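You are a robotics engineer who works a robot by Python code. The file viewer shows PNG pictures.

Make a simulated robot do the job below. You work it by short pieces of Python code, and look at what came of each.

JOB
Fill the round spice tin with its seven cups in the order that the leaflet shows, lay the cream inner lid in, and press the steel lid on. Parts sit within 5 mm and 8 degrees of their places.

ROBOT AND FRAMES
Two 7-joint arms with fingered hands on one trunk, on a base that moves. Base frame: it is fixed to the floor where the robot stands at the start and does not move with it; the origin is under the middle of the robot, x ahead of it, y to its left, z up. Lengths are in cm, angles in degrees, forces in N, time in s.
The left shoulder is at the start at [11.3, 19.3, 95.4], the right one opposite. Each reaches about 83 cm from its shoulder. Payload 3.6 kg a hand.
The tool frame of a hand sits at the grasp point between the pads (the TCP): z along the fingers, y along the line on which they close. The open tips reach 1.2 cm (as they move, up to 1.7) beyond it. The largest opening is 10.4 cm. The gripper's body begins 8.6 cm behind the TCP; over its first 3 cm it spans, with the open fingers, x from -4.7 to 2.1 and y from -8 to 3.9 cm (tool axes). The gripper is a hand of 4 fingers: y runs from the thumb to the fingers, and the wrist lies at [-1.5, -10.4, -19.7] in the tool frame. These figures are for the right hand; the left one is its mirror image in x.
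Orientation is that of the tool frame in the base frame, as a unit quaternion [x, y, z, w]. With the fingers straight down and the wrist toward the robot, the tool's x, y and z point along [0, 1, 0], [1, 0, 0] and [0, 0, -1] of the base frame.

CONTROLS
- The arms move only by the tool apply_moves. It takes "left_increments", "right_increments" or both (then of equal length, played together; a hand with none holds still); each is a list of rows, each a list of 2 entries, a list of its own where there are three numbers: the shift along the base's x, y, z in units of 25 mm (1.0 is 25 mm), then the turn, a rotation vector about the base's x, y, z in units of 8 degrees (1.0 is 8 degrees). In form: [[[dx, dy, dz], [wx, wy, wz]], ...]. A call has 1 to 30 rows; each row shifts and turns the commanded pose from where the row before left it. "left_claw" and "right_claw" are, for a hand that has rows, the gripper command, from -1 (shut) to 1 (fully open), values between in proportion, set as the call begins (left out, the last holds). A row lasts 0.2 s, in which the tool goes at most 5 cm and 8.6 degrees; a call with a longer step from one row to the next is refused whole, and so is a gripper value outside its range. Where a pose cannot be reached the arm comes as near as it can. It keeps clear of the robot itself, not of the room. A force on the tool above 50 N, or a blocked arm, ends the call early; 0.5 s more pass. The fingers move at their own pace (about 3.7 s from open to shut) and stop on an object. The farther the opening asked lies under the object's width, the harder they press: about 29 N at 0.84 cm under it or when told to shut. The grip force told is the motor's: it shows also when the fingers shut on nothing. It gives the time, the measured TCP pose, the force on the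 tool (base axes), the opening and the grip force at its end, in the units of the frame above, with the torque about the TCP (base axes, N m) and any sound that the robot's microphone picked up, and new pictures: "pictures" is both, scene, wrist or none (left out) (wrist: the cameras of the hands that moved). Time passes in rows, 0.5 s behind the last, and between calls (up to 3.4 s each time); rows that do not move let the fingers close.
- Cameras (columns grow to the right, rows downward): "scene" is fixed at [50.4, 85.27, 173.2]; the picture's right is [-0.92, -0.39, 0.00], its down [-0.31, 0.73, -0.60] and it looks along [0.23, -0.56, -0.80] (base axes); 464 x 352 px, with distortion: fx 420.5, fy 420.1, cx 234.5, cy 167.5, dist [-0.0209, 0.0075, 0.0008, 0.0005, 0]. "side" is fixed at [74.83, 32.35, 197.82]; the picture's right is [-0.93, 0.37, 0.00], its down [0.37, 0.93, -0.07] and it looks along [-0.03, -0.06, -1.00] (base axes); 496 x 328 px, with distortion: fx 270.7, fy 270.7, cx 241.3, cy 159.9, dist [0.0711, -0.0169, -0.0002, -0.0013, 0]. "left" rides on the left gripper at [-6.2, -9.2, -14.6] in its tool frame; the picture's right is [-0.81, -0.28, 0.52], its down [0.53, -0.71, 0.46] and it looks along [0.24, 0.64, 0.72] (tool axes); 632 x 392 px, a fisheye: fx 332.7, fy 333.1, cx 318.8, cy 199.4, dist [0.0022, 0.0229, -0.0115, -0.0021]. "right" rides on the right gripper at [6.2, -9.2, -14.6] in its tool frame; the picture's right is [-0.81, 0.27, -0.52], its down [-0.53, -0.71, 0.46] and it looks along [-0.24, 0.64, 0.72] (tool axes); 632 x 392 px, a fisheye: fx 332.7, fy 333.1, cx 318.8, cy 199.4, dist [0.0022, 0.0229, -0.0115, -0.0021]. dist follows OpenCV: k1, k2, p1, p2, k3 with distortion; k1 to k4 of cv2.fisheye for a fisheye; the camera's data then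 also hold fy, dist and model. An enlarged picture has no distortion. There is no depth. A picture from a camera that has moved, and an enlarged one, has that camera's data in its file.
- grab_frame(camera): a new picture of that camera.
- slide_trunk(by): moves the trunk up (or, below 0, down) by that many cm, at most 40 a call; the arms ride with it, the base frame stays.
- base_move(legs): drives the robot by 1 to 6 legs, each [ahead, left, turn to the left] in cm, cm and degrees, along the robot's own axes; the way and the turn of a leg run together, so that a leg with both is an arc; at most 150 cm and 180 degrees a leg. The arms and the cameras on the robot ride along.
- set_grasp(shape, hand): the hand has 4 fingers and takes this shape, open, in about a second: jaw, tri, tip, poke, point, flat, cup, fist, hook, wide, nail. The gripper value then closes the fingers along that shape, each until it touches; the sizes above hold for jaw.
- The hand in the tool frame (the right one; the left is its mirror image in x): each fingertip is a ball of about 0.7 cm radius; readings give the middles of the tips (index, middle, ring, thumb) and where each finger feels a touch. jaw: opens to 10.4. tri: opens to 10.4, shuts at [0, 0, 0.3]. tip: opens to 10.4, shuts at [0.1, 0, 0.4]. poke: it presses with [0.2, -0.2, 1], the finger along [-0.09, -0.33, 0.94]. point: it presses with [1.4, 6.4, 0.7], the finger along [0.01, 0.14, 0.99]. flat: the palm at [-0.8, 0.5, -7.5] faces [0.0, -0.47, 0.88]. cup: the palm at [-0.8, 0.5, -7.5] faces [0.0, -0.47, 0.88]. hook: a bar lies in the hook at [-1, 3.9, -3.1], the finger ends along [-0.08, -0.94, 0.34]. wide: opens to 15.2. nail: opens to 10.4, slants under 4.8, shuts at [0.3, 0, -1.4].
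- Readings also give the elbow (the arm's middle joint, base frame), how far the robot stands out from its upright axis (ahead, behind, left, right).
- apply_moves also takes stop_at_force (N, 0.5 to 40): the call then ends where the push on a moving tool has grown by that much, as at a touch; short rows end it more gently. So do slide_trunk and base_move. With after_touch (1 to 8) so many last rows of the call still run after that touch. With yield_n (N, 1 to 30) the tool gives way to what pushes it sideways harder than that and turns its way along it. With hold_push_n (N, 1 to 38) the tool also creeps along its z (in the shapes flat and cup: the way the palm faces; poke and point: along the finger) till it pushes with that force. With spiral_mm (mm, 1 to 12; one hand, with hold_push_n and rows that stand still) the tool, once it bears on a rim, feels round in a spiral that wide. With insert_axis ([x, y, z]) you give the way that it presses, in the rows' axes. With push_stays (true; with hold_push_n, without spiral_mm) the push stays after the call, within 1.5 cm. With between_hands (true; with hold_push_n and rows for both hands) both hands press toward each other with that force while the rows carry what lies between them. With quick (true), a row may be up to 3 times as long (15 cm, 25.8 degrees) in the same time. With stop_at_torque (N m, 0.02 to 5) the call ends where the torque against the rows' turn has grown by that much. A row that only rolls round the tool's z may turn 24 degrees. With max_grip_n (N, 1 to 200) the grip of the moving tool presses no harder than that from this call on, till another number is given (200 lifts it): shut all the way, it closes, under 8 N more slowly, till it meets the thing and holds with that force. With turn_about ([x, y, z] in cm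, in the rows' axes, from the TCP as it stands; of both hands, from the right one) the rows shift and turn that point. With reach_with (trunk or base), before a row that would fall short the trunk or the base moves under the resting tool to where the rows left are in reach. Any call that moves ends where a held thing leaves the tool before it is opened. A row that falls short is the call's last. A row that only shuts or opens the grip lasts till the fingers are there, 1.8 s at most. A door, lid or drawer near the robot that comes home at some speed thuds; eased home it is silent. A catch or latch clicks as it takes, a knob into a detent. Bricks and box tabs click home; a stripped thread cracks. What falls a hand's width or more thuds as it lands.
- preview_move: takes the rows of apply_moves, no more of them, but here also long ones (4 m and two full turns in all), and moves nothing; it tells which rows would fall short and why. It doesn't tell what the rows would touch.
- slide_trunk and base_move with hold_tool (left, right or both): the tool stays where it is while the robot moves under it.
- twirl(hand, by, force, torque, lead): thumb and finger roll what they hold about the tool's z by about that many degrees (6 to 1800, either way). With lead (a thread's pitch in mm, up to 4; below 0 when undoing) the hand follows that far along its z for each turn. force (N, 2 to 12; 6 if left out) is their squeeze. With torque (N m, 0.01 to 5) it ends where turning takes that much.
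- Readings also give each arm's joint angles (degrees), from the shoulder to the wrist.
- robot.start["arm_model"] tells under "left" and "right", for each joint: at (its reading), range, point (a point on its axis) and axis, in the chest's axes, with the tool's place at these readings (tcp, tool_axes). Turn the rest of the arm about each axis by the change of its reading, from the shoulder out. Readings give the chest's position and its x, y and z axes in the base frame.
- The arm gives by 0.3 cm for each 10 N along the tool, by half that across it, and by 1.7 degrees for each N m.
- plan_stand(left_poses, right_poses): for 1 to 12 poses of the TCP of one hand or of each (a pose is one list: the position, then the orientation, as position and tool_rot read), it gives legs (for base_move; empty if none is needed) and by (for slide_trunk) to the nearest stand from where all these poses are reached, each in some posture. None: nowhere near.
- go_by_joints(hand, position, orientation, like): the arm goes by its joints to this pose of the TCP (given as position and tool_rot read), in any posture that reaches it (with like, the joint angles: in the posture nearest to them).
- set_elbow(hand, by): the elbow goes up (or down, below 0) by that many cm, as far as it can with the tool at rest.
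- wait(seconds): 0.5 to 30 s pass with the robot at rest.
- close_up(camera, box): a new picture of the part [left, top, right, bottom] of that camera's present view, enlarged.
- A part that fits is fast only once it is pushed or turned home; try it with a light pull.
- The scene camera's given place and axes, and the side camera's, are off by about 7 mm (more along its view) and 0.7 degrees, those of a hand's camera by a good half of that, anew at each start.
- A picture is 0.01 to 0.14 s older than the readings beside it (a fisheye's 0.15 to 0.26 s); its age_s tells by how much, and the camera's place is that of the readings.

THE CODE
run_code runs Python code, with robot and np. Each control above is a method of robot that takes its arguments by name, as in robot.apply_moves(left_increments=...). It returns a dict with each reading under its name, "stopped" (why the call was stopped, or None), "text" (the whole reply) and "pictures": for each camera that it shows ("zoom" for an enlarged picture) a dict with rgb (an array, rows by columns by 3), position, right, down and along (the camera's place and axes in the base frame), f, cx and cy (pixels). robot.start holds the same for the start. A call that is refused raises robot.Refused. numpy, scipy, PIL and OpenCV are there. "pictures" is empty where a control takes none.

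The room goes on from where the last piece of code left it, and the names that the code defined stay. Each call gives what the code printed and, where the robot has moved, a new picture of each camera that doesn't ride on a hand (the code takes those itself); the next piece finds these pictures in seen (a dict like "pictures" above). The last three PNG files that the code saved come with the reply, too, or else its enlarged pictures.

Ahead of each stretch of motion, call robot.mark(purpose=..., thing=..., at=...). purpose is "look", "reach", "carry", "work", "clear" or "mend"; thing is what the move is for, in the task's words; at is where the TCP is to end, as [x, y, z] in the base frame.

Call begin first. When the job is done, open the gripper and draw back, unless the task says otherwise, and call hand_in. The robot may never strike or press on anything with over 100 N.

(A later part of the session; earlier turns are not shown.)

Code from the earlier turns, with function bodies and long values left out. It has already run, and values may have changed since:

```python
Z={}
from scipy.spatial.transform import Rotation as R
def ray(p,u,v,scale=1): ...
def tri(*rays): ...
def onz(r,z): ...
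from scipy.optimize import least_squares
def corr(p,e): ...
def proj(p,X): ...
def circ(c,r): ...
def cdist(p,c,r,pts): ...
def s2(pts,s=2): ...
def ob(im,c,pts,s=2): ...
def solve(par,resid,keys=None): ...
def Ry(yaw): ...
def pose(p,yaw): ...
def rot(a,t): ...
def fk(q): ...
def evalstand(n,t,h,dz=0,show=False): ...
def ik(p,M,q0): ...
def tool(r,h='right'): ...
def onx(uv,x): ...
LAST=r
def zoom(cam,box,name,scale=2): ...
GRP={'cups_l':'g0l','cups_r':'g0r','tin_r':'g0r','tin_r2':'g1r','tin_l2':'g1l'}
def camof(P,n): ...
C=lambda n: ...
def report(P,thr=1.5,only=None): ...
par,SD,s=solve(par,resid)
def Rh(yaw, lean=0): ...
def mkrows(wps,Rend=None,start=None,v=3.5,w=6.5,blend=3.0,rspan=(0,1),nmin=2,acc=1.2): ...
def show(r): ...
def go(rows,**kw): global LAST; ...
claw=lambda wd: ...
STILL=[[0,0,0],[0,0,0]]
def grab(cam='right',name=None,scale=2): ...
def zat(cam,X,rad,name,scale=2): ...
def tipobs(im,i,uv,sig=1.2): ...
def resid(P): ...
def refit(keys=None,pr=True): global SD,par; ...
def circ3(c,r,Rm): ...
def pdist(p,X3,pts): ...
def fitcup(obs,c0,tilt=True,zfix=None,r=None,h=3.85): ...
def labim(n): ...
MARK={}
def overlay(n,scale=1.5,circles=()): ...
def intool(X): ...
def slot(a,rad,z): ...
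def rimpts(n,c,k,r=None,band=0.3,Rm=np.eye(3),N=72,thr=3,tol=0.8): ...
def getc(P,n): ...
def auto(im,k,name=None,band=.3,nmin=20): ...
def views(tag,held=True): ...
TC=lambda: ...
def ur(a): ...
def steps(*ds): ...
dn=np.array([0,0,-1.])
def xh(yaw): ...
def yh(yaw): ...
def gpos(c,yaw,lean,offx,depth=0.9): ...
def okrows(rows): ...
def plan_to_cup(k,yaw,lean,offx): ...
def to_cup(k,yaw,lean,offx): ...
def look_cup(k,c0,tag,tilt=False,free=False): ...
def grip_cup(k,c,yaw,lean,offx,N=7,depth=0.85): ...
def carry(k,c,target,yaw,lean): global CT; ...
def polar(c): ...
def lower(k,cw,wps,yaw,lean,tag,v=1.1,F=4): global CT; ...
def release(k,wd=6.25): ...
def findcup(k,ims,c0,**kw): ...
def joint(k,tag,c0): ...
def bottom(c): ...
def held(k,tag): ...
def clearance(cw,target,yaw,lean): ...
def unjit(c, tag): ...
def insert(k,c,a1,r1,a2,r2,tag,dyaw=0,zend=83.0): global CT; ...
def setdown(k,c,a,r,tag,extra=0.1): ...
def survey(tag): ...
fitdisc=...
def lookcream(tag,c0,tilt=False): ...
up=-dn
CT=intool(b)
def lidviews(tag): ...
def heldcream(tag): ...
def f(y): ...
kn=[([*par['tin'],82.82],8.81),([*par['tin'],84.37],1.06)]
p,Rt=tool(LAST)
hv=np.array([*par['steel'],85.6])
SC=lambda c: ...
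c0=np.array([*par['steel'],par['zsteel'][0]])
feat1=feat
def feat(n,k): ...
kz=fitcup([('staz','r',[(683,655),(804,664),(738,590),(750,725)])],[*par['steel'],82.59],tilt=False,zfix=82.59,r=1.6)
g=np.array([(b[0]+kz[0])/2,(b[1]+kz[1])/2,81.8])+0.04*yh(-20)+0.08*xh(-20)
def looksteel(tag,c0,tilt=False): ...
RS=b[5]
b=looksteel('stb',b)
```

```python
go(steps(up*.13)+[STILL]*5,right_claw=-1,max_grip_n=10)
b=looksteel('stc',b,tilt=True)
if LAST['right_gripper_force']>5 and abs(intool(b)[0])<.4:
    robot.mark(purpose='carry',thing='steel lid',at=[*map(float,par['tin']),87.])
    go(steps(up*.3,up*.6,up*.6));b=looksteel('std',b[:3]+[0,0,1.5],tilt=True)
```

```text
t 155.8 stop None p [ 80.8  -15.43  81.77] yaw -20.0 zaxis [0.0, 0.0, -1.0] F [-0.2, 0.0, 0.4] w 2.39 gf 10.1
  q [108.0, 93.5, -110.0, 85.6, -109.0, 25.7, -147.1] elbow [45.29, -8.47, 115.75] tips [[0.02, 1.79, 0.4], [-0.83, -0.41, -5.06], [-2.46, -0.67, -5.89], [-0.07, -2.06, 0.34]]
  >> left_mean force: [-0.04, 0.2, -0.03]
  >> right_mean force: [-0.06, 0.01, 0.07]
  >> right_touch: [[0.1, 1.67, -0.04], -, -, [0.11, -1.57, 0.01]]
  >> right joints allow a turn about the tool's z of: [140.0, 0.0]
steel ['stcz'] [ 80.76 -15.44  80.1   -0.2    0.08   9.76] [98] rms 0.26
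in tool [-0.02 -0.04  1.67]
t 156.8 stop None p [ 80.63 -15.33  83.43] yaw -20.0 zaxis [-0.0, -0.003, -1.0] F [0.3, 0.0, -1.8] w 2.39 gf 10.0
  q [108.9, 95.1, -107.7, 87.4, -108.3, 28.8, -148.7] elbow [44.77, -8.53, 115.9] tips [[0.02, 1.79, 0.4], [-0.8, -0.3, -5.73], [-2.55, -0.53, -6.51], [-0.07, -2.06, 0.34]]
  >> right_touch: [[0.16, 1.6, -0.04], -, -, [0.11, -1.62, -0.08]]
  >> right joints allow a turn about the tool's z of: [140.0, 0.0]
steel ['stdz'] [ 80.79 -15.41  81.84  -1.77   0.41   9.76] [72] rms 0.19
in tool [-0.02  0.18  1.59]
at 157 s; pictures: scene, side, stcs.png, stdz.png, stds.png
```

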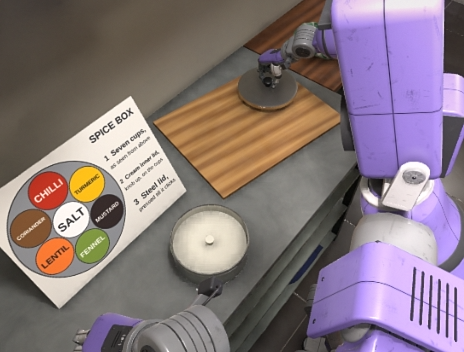

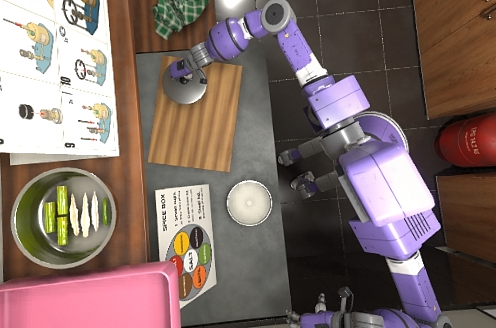

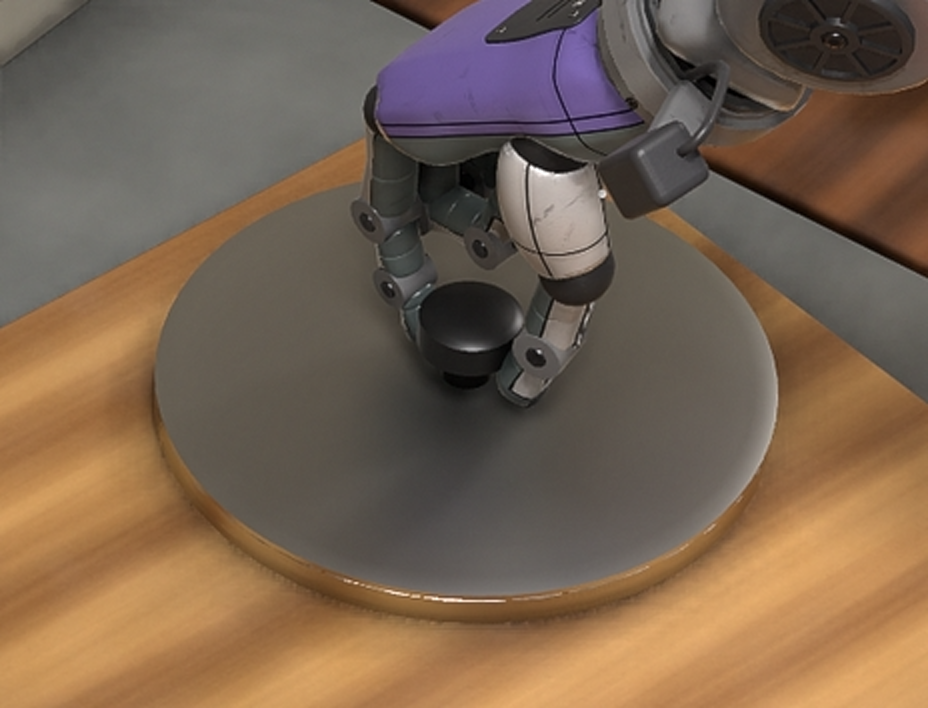

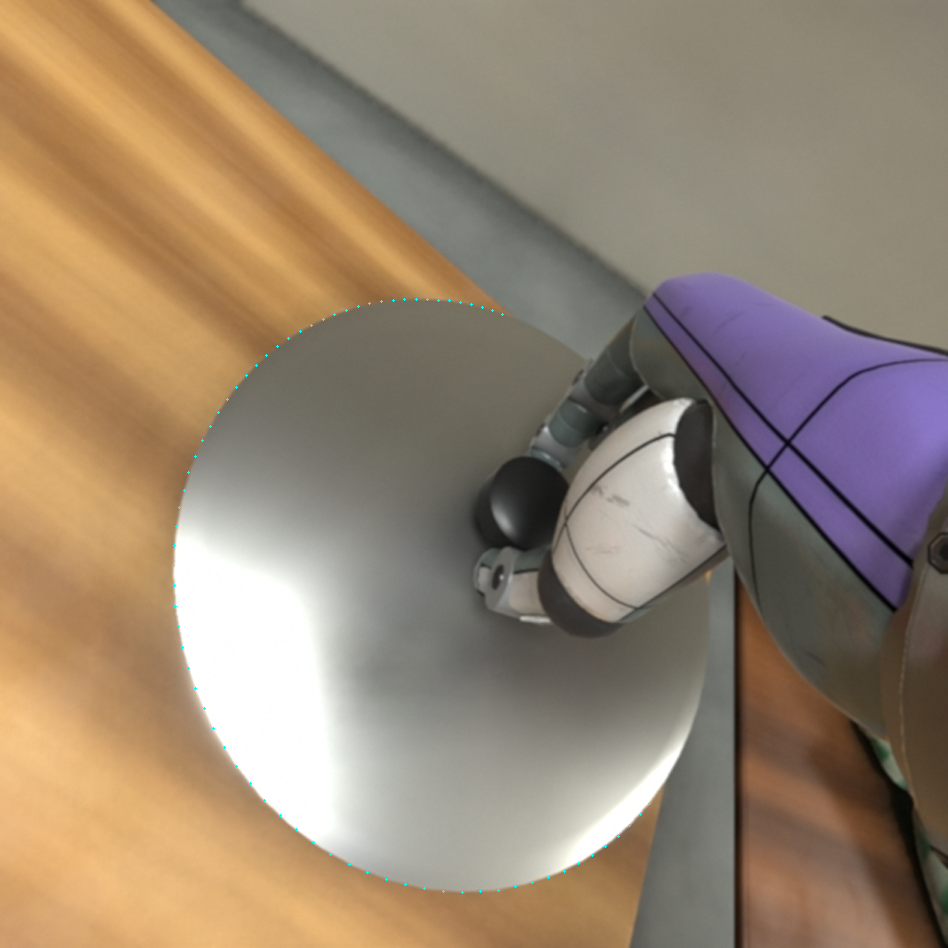

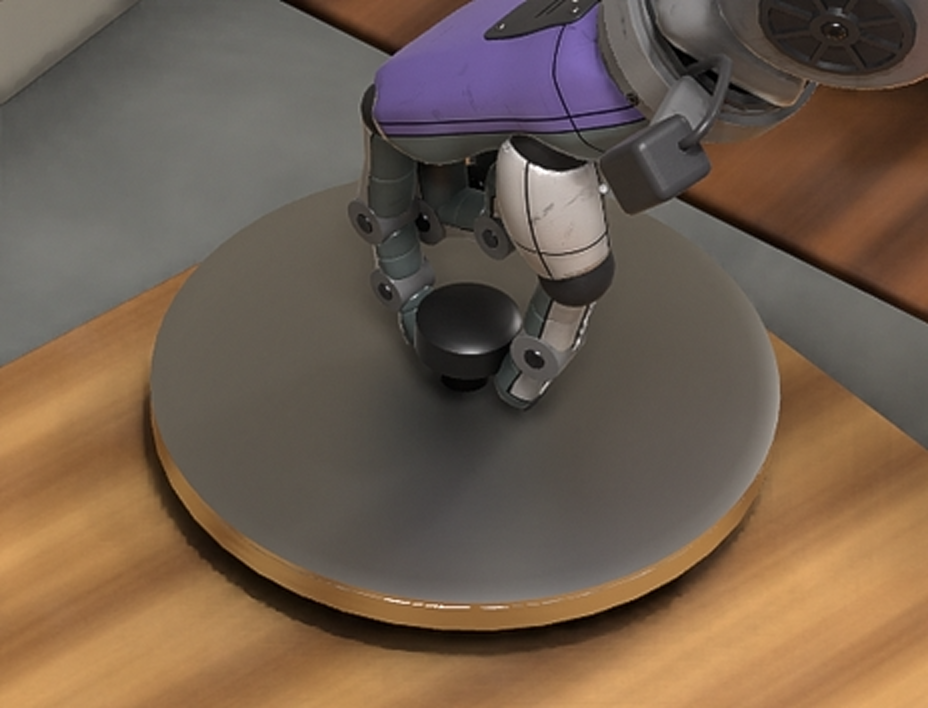

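```python
CT=intool(b);p,Rt=tool(LAST)
Re=R.from_euler('z',30,degrees=True)*R.from_rotvec(np.radians([-b[3]*.9,-b[4]*.9,0]))*Rt
h=np.array([*par['tin'],86.75])-Re.apply(CT)
for vx in(79,81,82):
    rows=mkrows([[p[0],p[1]+.7,87],[vx,19,90.3],[h[0],h[1],90.6],h],Re,blend=[1.8,12,1.1],v=3.0,acc=.55,rspan=(.12,.85))
    if okrows(rows):
        go(rows);break
def steelviews(tag):
    zat('right',[*par['tin'],85.5],14,tag+'z',1);zoom('scene',[157,190,265,292],tag+'s',1);zoom('left',[535,80,632,265],tag+'l',1);zoom('side',[213,172,287,232],tag+'d',1)
steelviews('ste');p,Rt=tool(LAST);c0=p+Rt.apply(CT)+[0,0,.1];print(c0)
overlay('stes',2,SC(c0));overlay('sted',2,SC(c0));overlay('stel',2,SC(c0))
```

```text
t 162.7 stop None p [74.3  43.23 88.23] yaw 10.1 zaxis [-0.005, 0.025, -1.0] F [-1.0, -0.1, -2.1] w 2.39 gf 10.2
  q [110.8, 30.4, -103.2, 133.8, -142.9, 88.7, -76.7] elbow [71.28, 11.81, 112.38] tips [[0.02, 1.77, 0.44], [-0.8, -0.3, -5.73], [-2.53, -0.4, -6.56], [0.21, -1.82, 0.29]]
  >> right_touch: [[0.1, 1.68, 0.03], -, -, [0.17, -1.42, -0.09]]
  >> right joints allow a turn about the tool's z of: [280.0, -70.0]
[74.47 43.28 86.74]
at 163 s; pictures: scene, side, stes.png, sted.png, stel.png
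```

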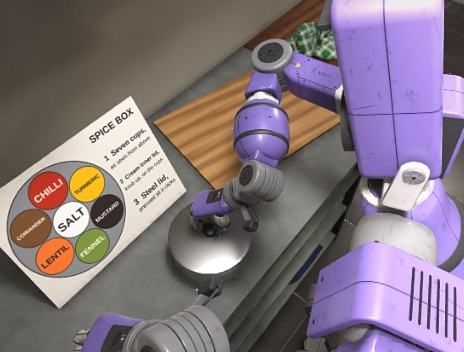

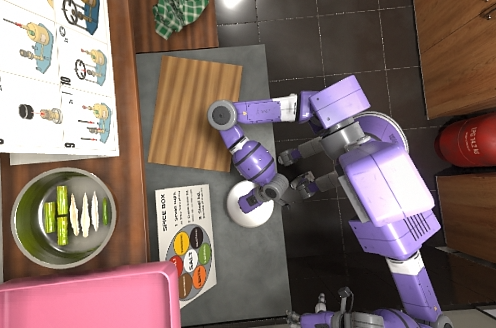

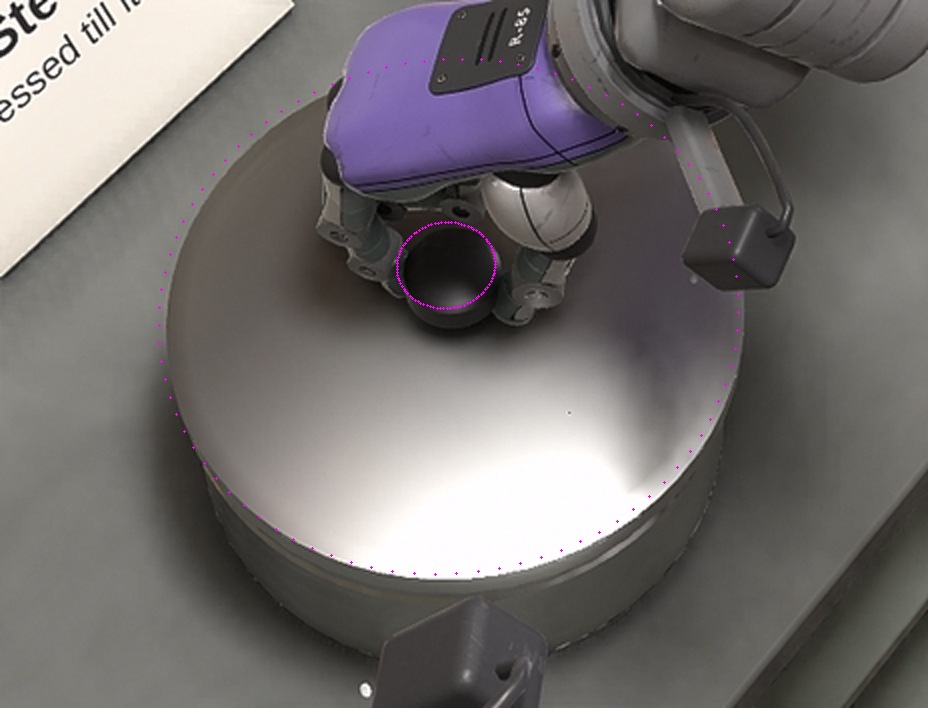

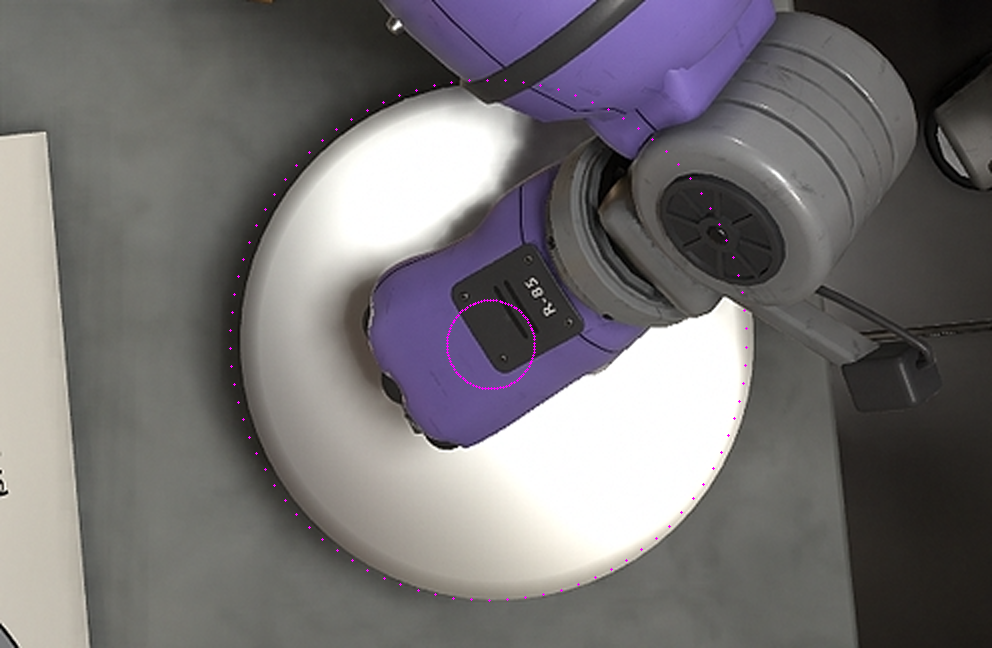

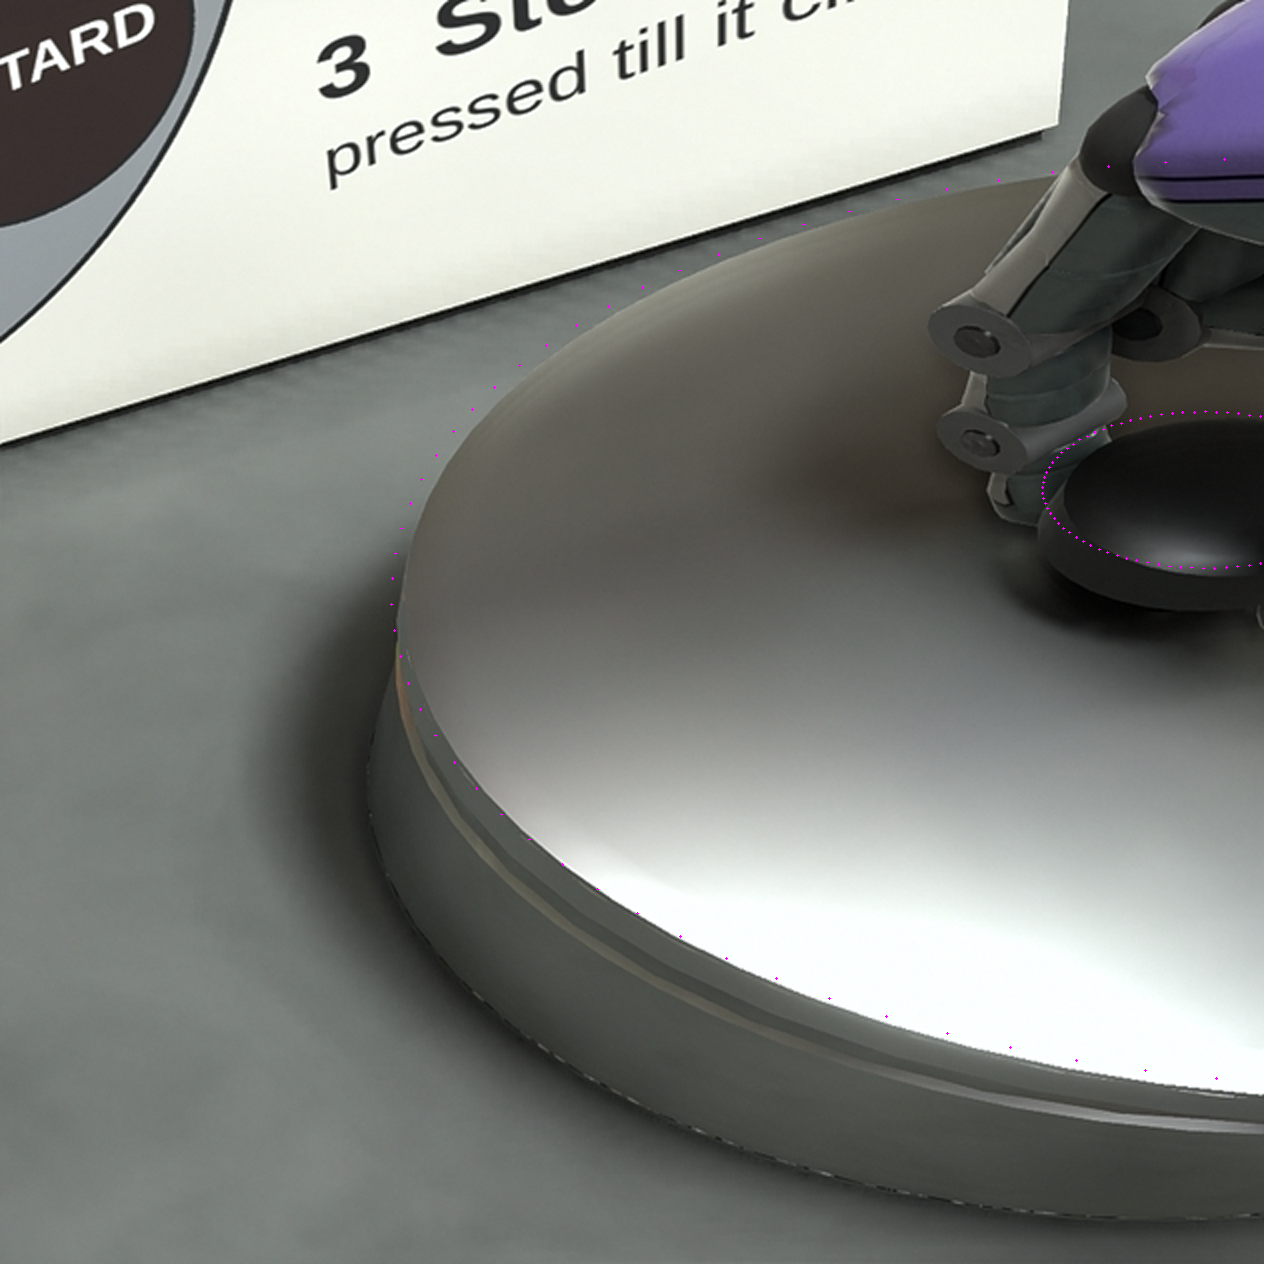

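```python
GRP['stel']='turgL';print(Z['stel']['position'],Z['turgl']['position'])
d=fitdisc('cream',['sted'],c0+[-.2,.1,0],9.6,freer=True,zfix=86.7)
pd=MARK['sted']['cream']
ps=s2([(167,318),(744,320),(450,580),(260,138),(200,215),(600,537),(300,541),(690,460)])
pl=s2([(1000,184),(800,233),(600,321),(450,459),(406,570),(600,892),(850,1018),(1200,1090)])
ks=s2([(402,268),(500,268),(451,313)]);kl=s2([(1062,500),(1210,419),(1215,575)])
def f(y):
    Rm=R.from_rotvec(np.radians([y[3],y[4],0])).as_matrix();X=circ3(y[:3],y[5],Rm);K=circ3(y[:3]+Rm[:,2]*2.43,1.6,Rm)
    return np.r_[pdist(C('stes'),X,ps),pdist(C('sted'),X,pd)*.5,pdist(C('stel'),X,pl)*.6,pdist(C('stes'),K,ks),pdist(C('stel'),K,kl)*.6]
s=least_squares(f,np.r_[c0,0,0,9.65],loss='soft_l1');L=s.x;print(L,L[:2]-par['tin'],np.sqrt(np.mean(s.fun**2)))
feat2=feat
b2=fitdisc('cream',['stez'],p+Rt.apply(CT),9.76,tilt=True);overlay('stez',1.5)
```

```text
[ 61.44  69.16 125.03] [ 61.44  69.16 125.03]
cream ['sted'] [74.2  43.44 86.7  -0.    0.    9.62] [87] rms 0.10
[74.18 43.42 86.85 -0.4   0.13  9.61] [-0.19  0.12] 0.2958864688242564
cream ['stez'] [74.34 43.36 86.71 -0.75  0.08  9.76] [45] rms 0.17
at 163 s; pictures: stez.png
```

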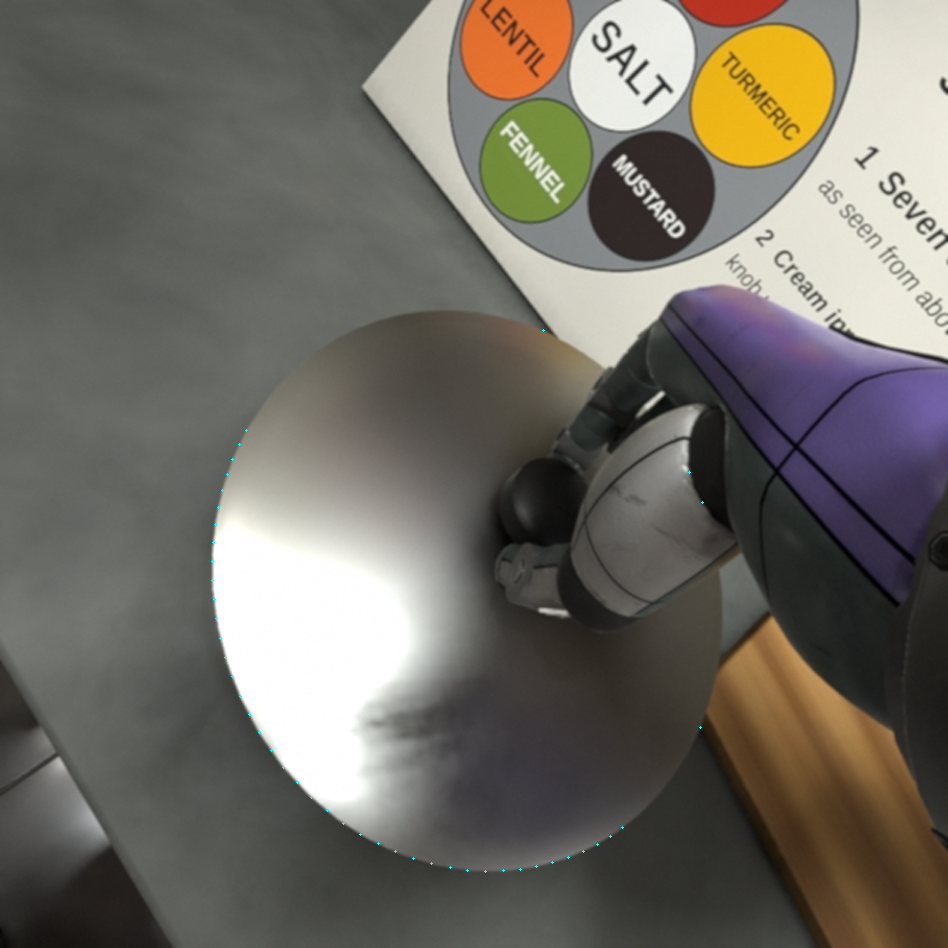

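```python
dd=np.r_[par['tin']-L[:2],0]
rows=steps(dd*.6+dn*.1,dd*.4+dn*.2,dn*.25,dn*.25,dn*.2,dn*.2,dn*.2,dn*.2,dn*.15);rows[0][1]=[0.5/8,0,0]
go(rows,stop_at_force=6)
def meas(tag,z):
    steelviews(tag);GRP[tag+'l']='turgL'
    d=fitdisc('cream',[tag+'d'],[*par['tin'],z],9.62,zfix=z);print('off',d[:2]-par['tin'])
    e=fitdisc('cream',[tag+'d',tag+'s',tag+'l'],d,9.6,tilt=True,band=.3)
    cc=[(e[:3],9.61),([*e[:2],e[2]+2.43],1.6),([*par['tin'],par['ztab'][0]],par['ro'][0])]
    overlay(tag+'s',2,cc);overlay(tag+'l',2,cc);return e
p2,_=tool(LAST);e=meas('stf',86.85-(p[2]-p2[2]))
```

```text
t 165.3 stop stopped in row 9 (right hand): the force on the tool changed by as much as was asked; the commanded pose now lies on the row's line, as far along as the tool got p [74.47 43.14 86.75] yaw 10.1 zaxis [-0.006, 0.034, -0.999] F [0.3, -0.1, 0.6] w 2.43 gf 10.4
  q [109.0, 30.9, -104.6, 132.8, -145.8, 87.0, -76.6] elbow [71.19, 11.55, 111.79] tips [[0.02, 1.77, 0.44], [-0.8, -0.3, -5.73], [-2.53, -0.4, -6.56], [0.04, -1.99, 0.28]]
  >> right_touch: [[0.08, 1.65, 0.09], -, -, [0.24, -1.6, 0.05]]
  >> right joints allow a turn about the tool's z of: [280.0, -70.0]
  >> stopped in row 9 (right hand): the force on the tool changed by as much as was asked; the commanded pose now lies on the row's line, as far along as the tool got
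cream ['stfd'] [74.38 43.29 85.37 -0.    0.    9.62] [89] rms 0.08
off [ 0.01 -0.02]
cream ['stfd', 'stfs', 'stfl'] [74.37 43.28 85.45  0.21 -0.49  9.6 ] [89, 48, 24] rms 0.40
at 165 s; pictures: scene, side, stfd.png, stfs.png, stfl.png
```

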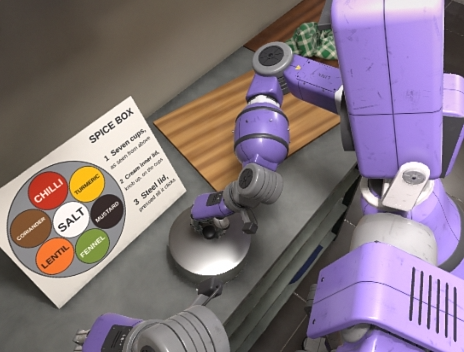

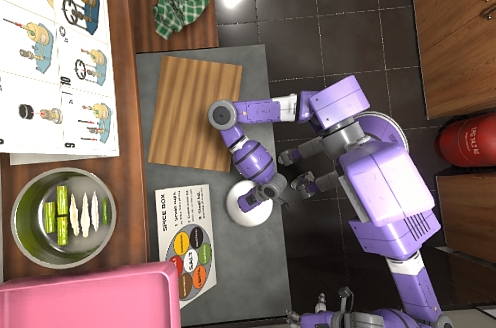

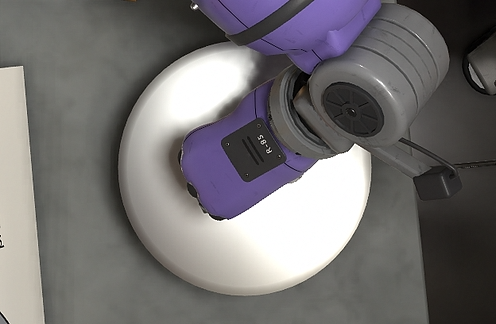

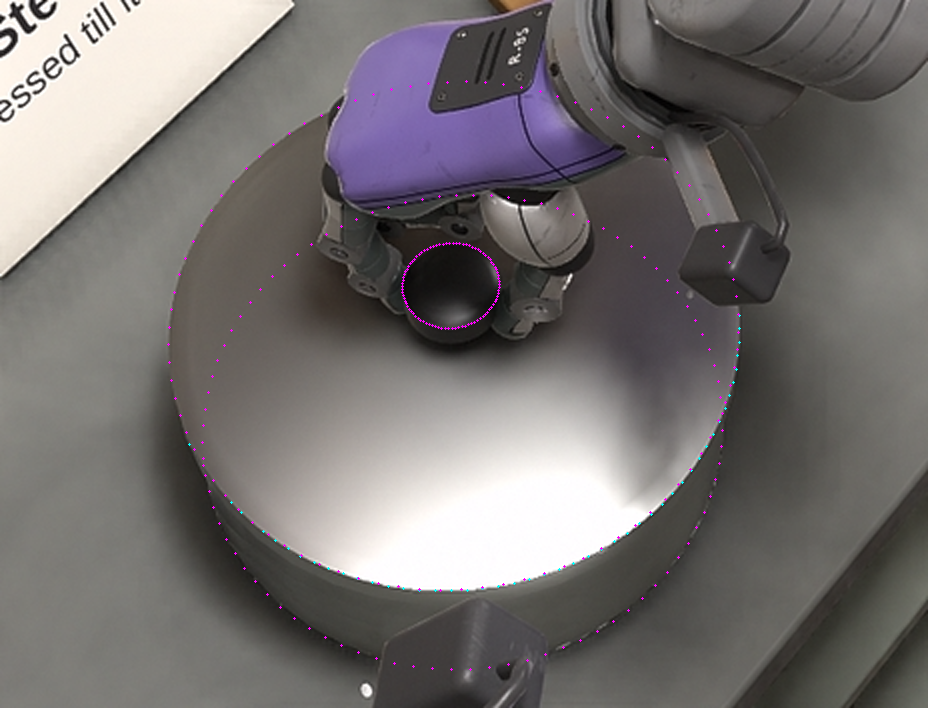

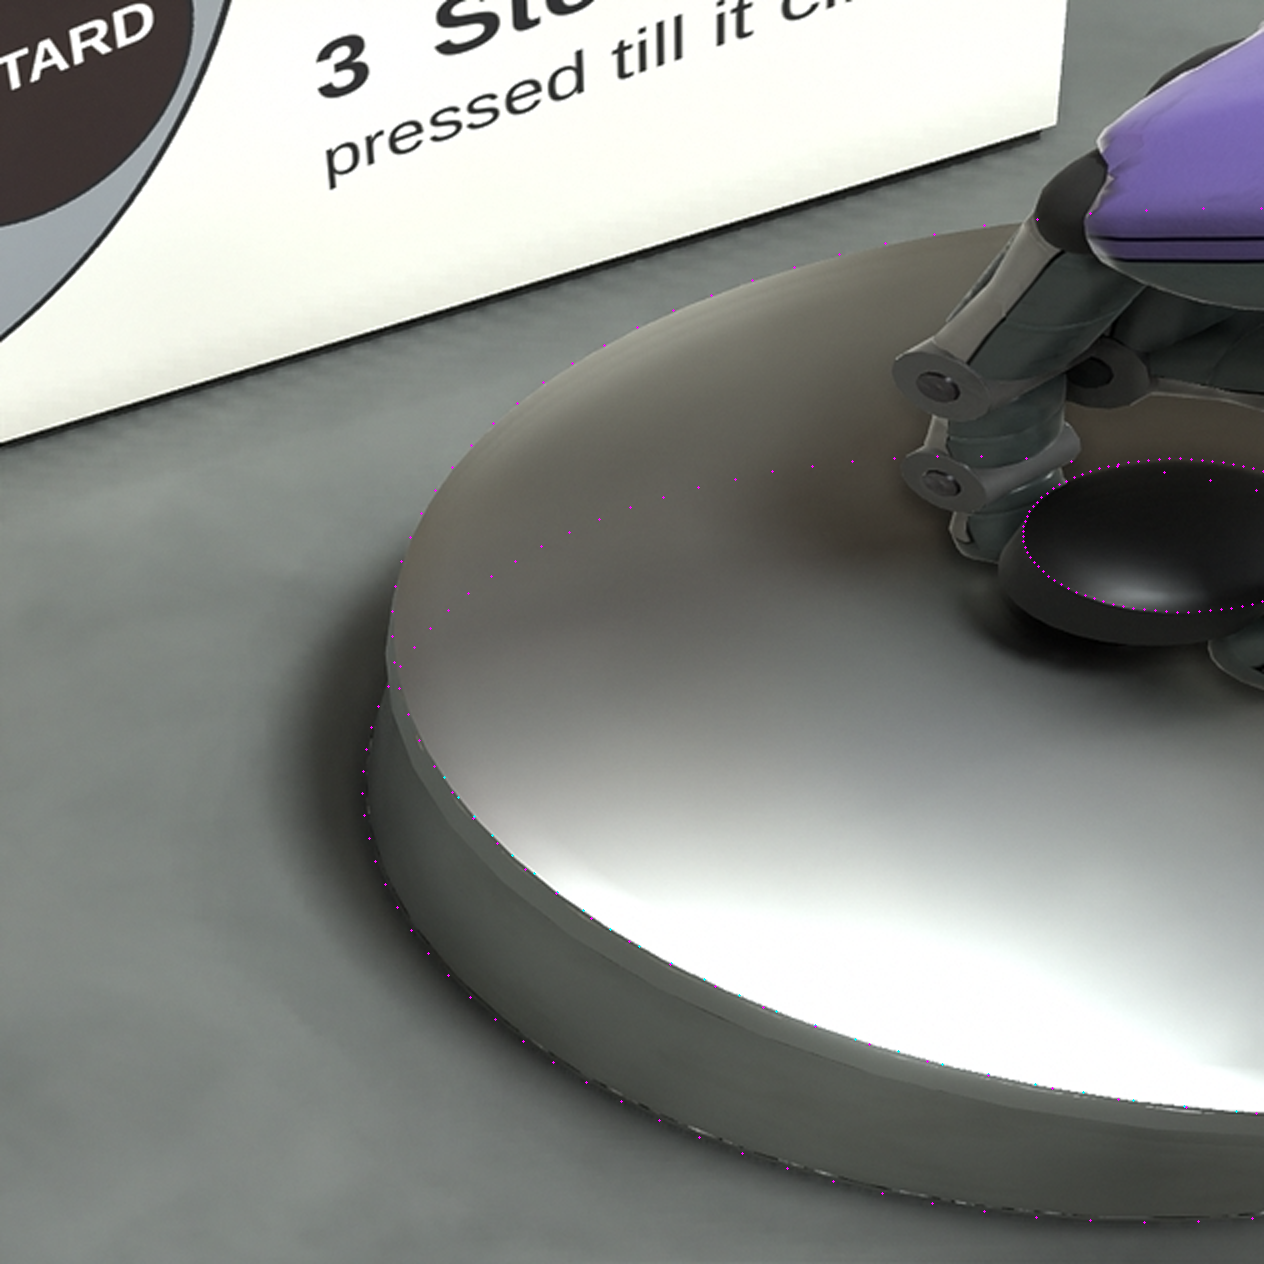

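```python
robot.mark(purpose='work',thing='steel lid',at=[*map(float,par['tin']),86.2])
go([STILL]*5,hold_push_n=25)
e=meas('stg',85.2)
```

```text
t 166.6 stop None p [74.45 43.3  86.67] yaw 10.1 zaxis [-0.001, 0.042, -0.999] F [-1.2, -1.7, 25.6] w 2.56 gf 9.4
  q [108.6, 31.0, -104.7, 132.6, -146.7, 86.4, -76.5] elbow [70.94, 11.42, 111.67] tips [[-0.02, 1.78, 0.33], [-0.8, -0.3, -5.73], [-2.53, -0.4, -6.56], [0.09, -2.06, 0.21]]
  >> left_mean force: [-0.09, -0.01, -0.22]
  >> right_mean force: [-0.71, -1.58, 16.91]
  >> right_touch: [[0.14, 1.75, 0.61], -, -, [0.27, -2.14, 0.65]]
  >> right joints allow a turn about the tool's z of: [290.0, -70.0]
  >> heard: snap
cream ['stgd'] [74.37 43.34 85.2   0.    0.    9.62] [90] rms 0.11
off [-0.    0.03]
cream ['stgd', 'stgs', 'stgl'] [74.37 43.34 85.28 -0.12  0.44  9.6 ] [90, 48, 24] rms 0.73
at 167 s; pictures: scene, side, stgd.png, stgs.png, stgl.png
```

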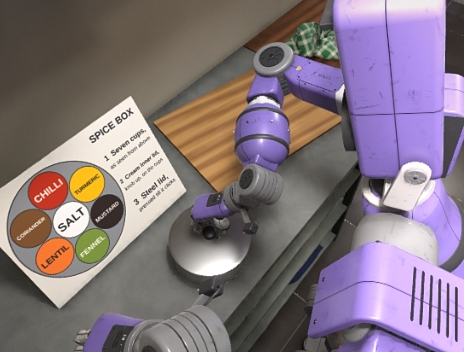

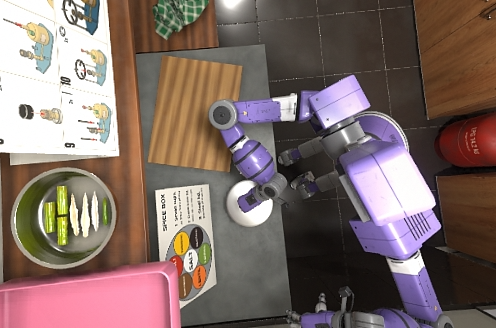

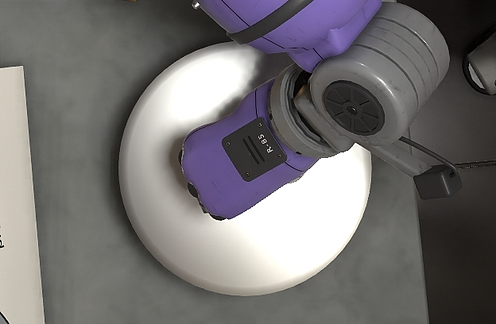

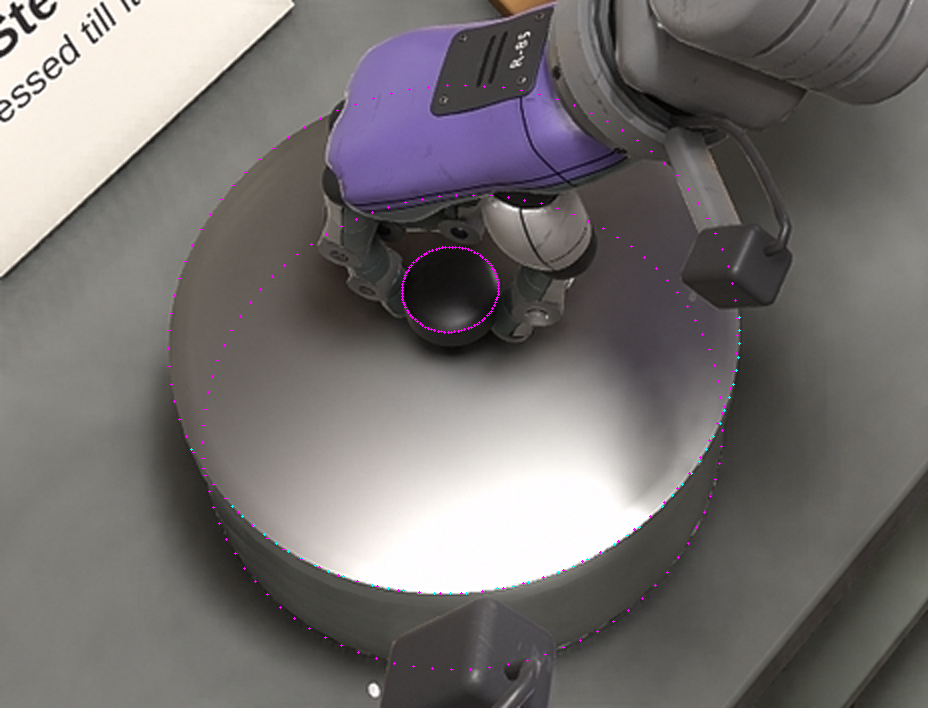

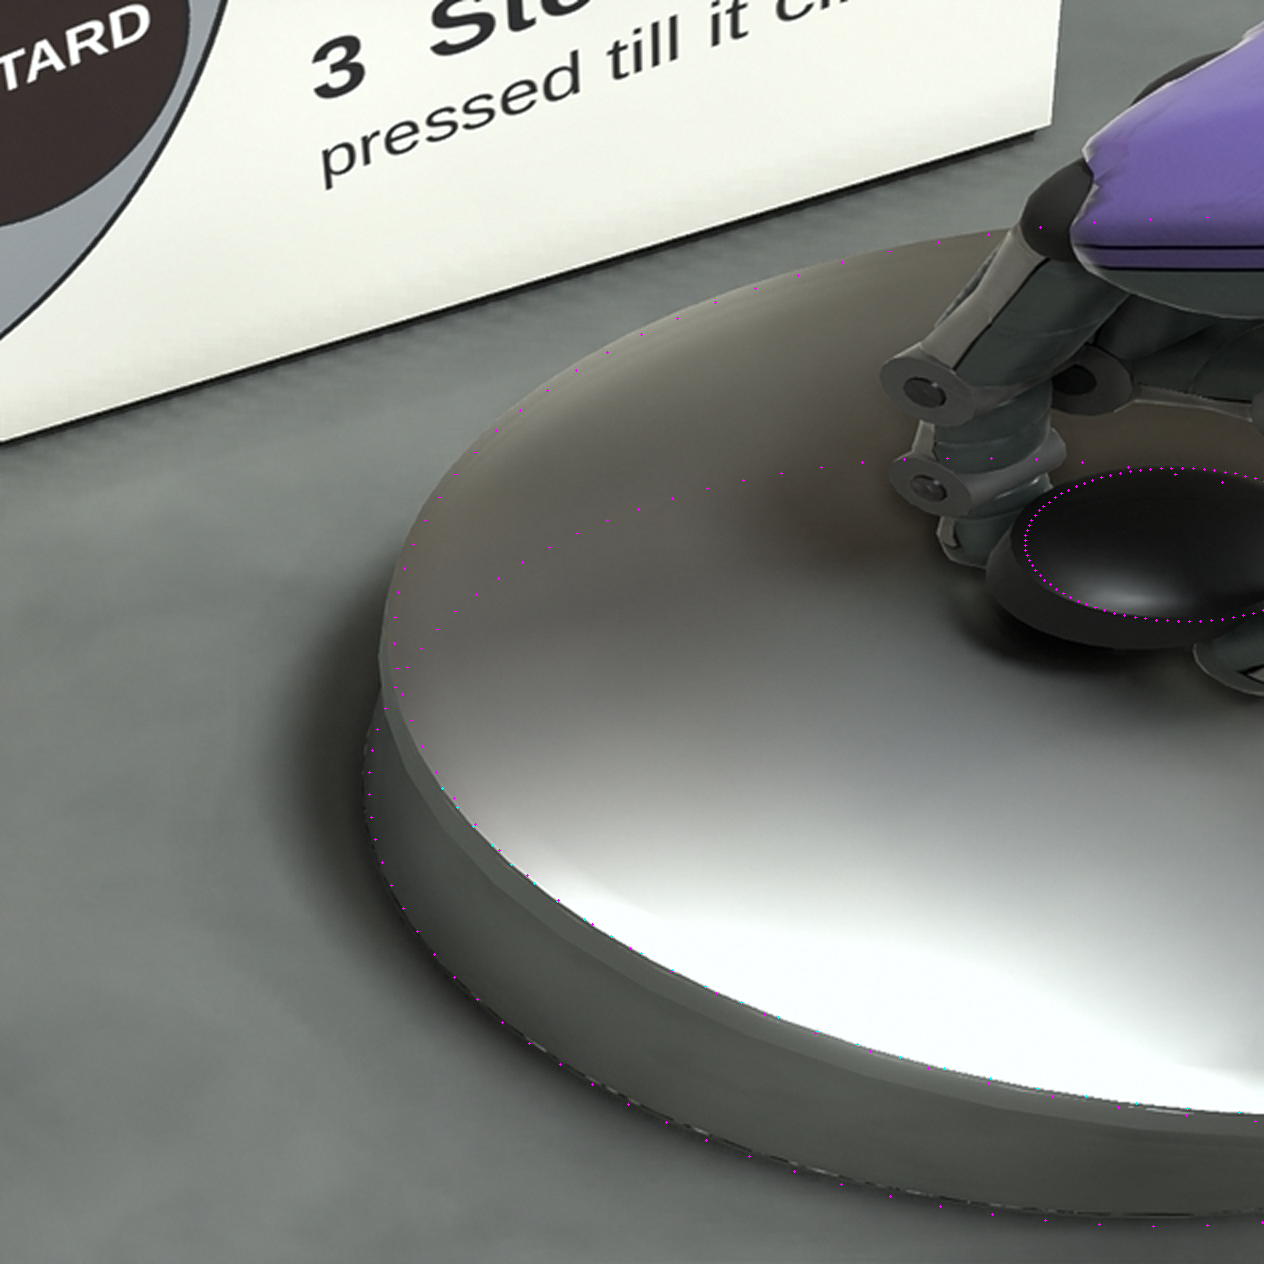

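```python
robot.mark(purpose='work',thing='steel lid',at=[*map(float,par['tin']),86.8])
go(steps(up*.15,up*.1)+[STILL]*2)
```

```text
t 167.4 stop None p [74.47 43.31 86.67] yaw 10.0 zaxis [-0.005, 0.041, -0.999] F [0.1, -1.9, 16.7] w 2.62 gf 9.8
  q [108.6, 30.9, -104.7, 132.6, -146.5, 86.7, -76.5] elbow [71.15, 11.55, 111.31] tips [[-0.01, 1.69, 0.35], [-0.8, -0.3, -5.73], [-2.53, -0.4, -6.56], [-0.01, -2.03, 0.2]]
  >> left_mean force: [0.2, 0.13, -0.08]
  >> right_mean force: [0.08, -2.03, 17.66]
  >> right_touch: [[0.22, 1.67, 0.54], -, -, [0.35, -2.03, 0.54]]
  >> right joints allow a turn about the tool's z of: [290.0, -70.0]
at 167 s; pictures: scene, side
```

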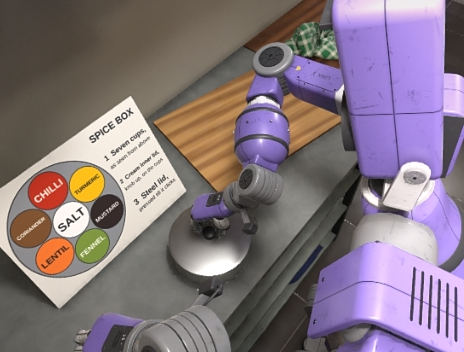

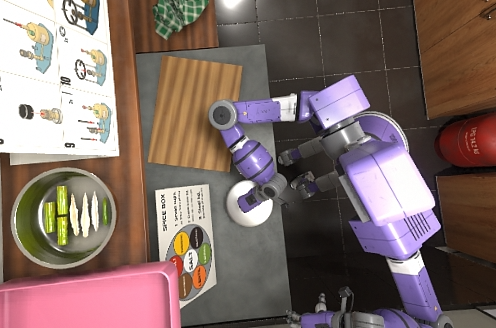

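```python
go(steps(up*.25,up*.25,up*.14,up*.08)+[STILL]*3)
e=meas('sth',85.25)
```

```text
t 168.9 stop None p [74.43 43.28 86.69] yaw 10.1 zaxis [-0.002, 0.035, -0.999] F [1.6, 0.6, 2.9] w 2.52 gf 9.8
  q [108.7, 30.8, -104.7, 132.8, -146.4, 87.1, -76.4] elbow [71.0, 11.56, 111.55] tips [[0.08, 1.74, 0.42], [-0.8, -0.3, -5.73], [-2.53, -0.4, -6.56], [0.13, -2.03, 0.18]]
  >> left_mean force: [0.16, 0.12, -0.06]
  >> right_mean force: [1.65, 1.02, 2.37]
  >> right_touch: [[0.21, 1.69, 0.23], -, -, [0.12, -1.68, 0.02]]
  >> right joints allow a turn about the tool's z of: [280.0, -70.0]
cream ['sthd'] [74.37 43.33 85.25 -0.    0.    9.62] [89] rms 0.09
off [-0.01  0.03]
cream ['sthd', 'sths', 'sthl'] [74.37 43.36 85.29 -1.09  0.01  9.6 ] [90, 47, 23] rms 0.87
at 169 s; pictures: scene, side, sthd.png, sths.png, sthl.png
```

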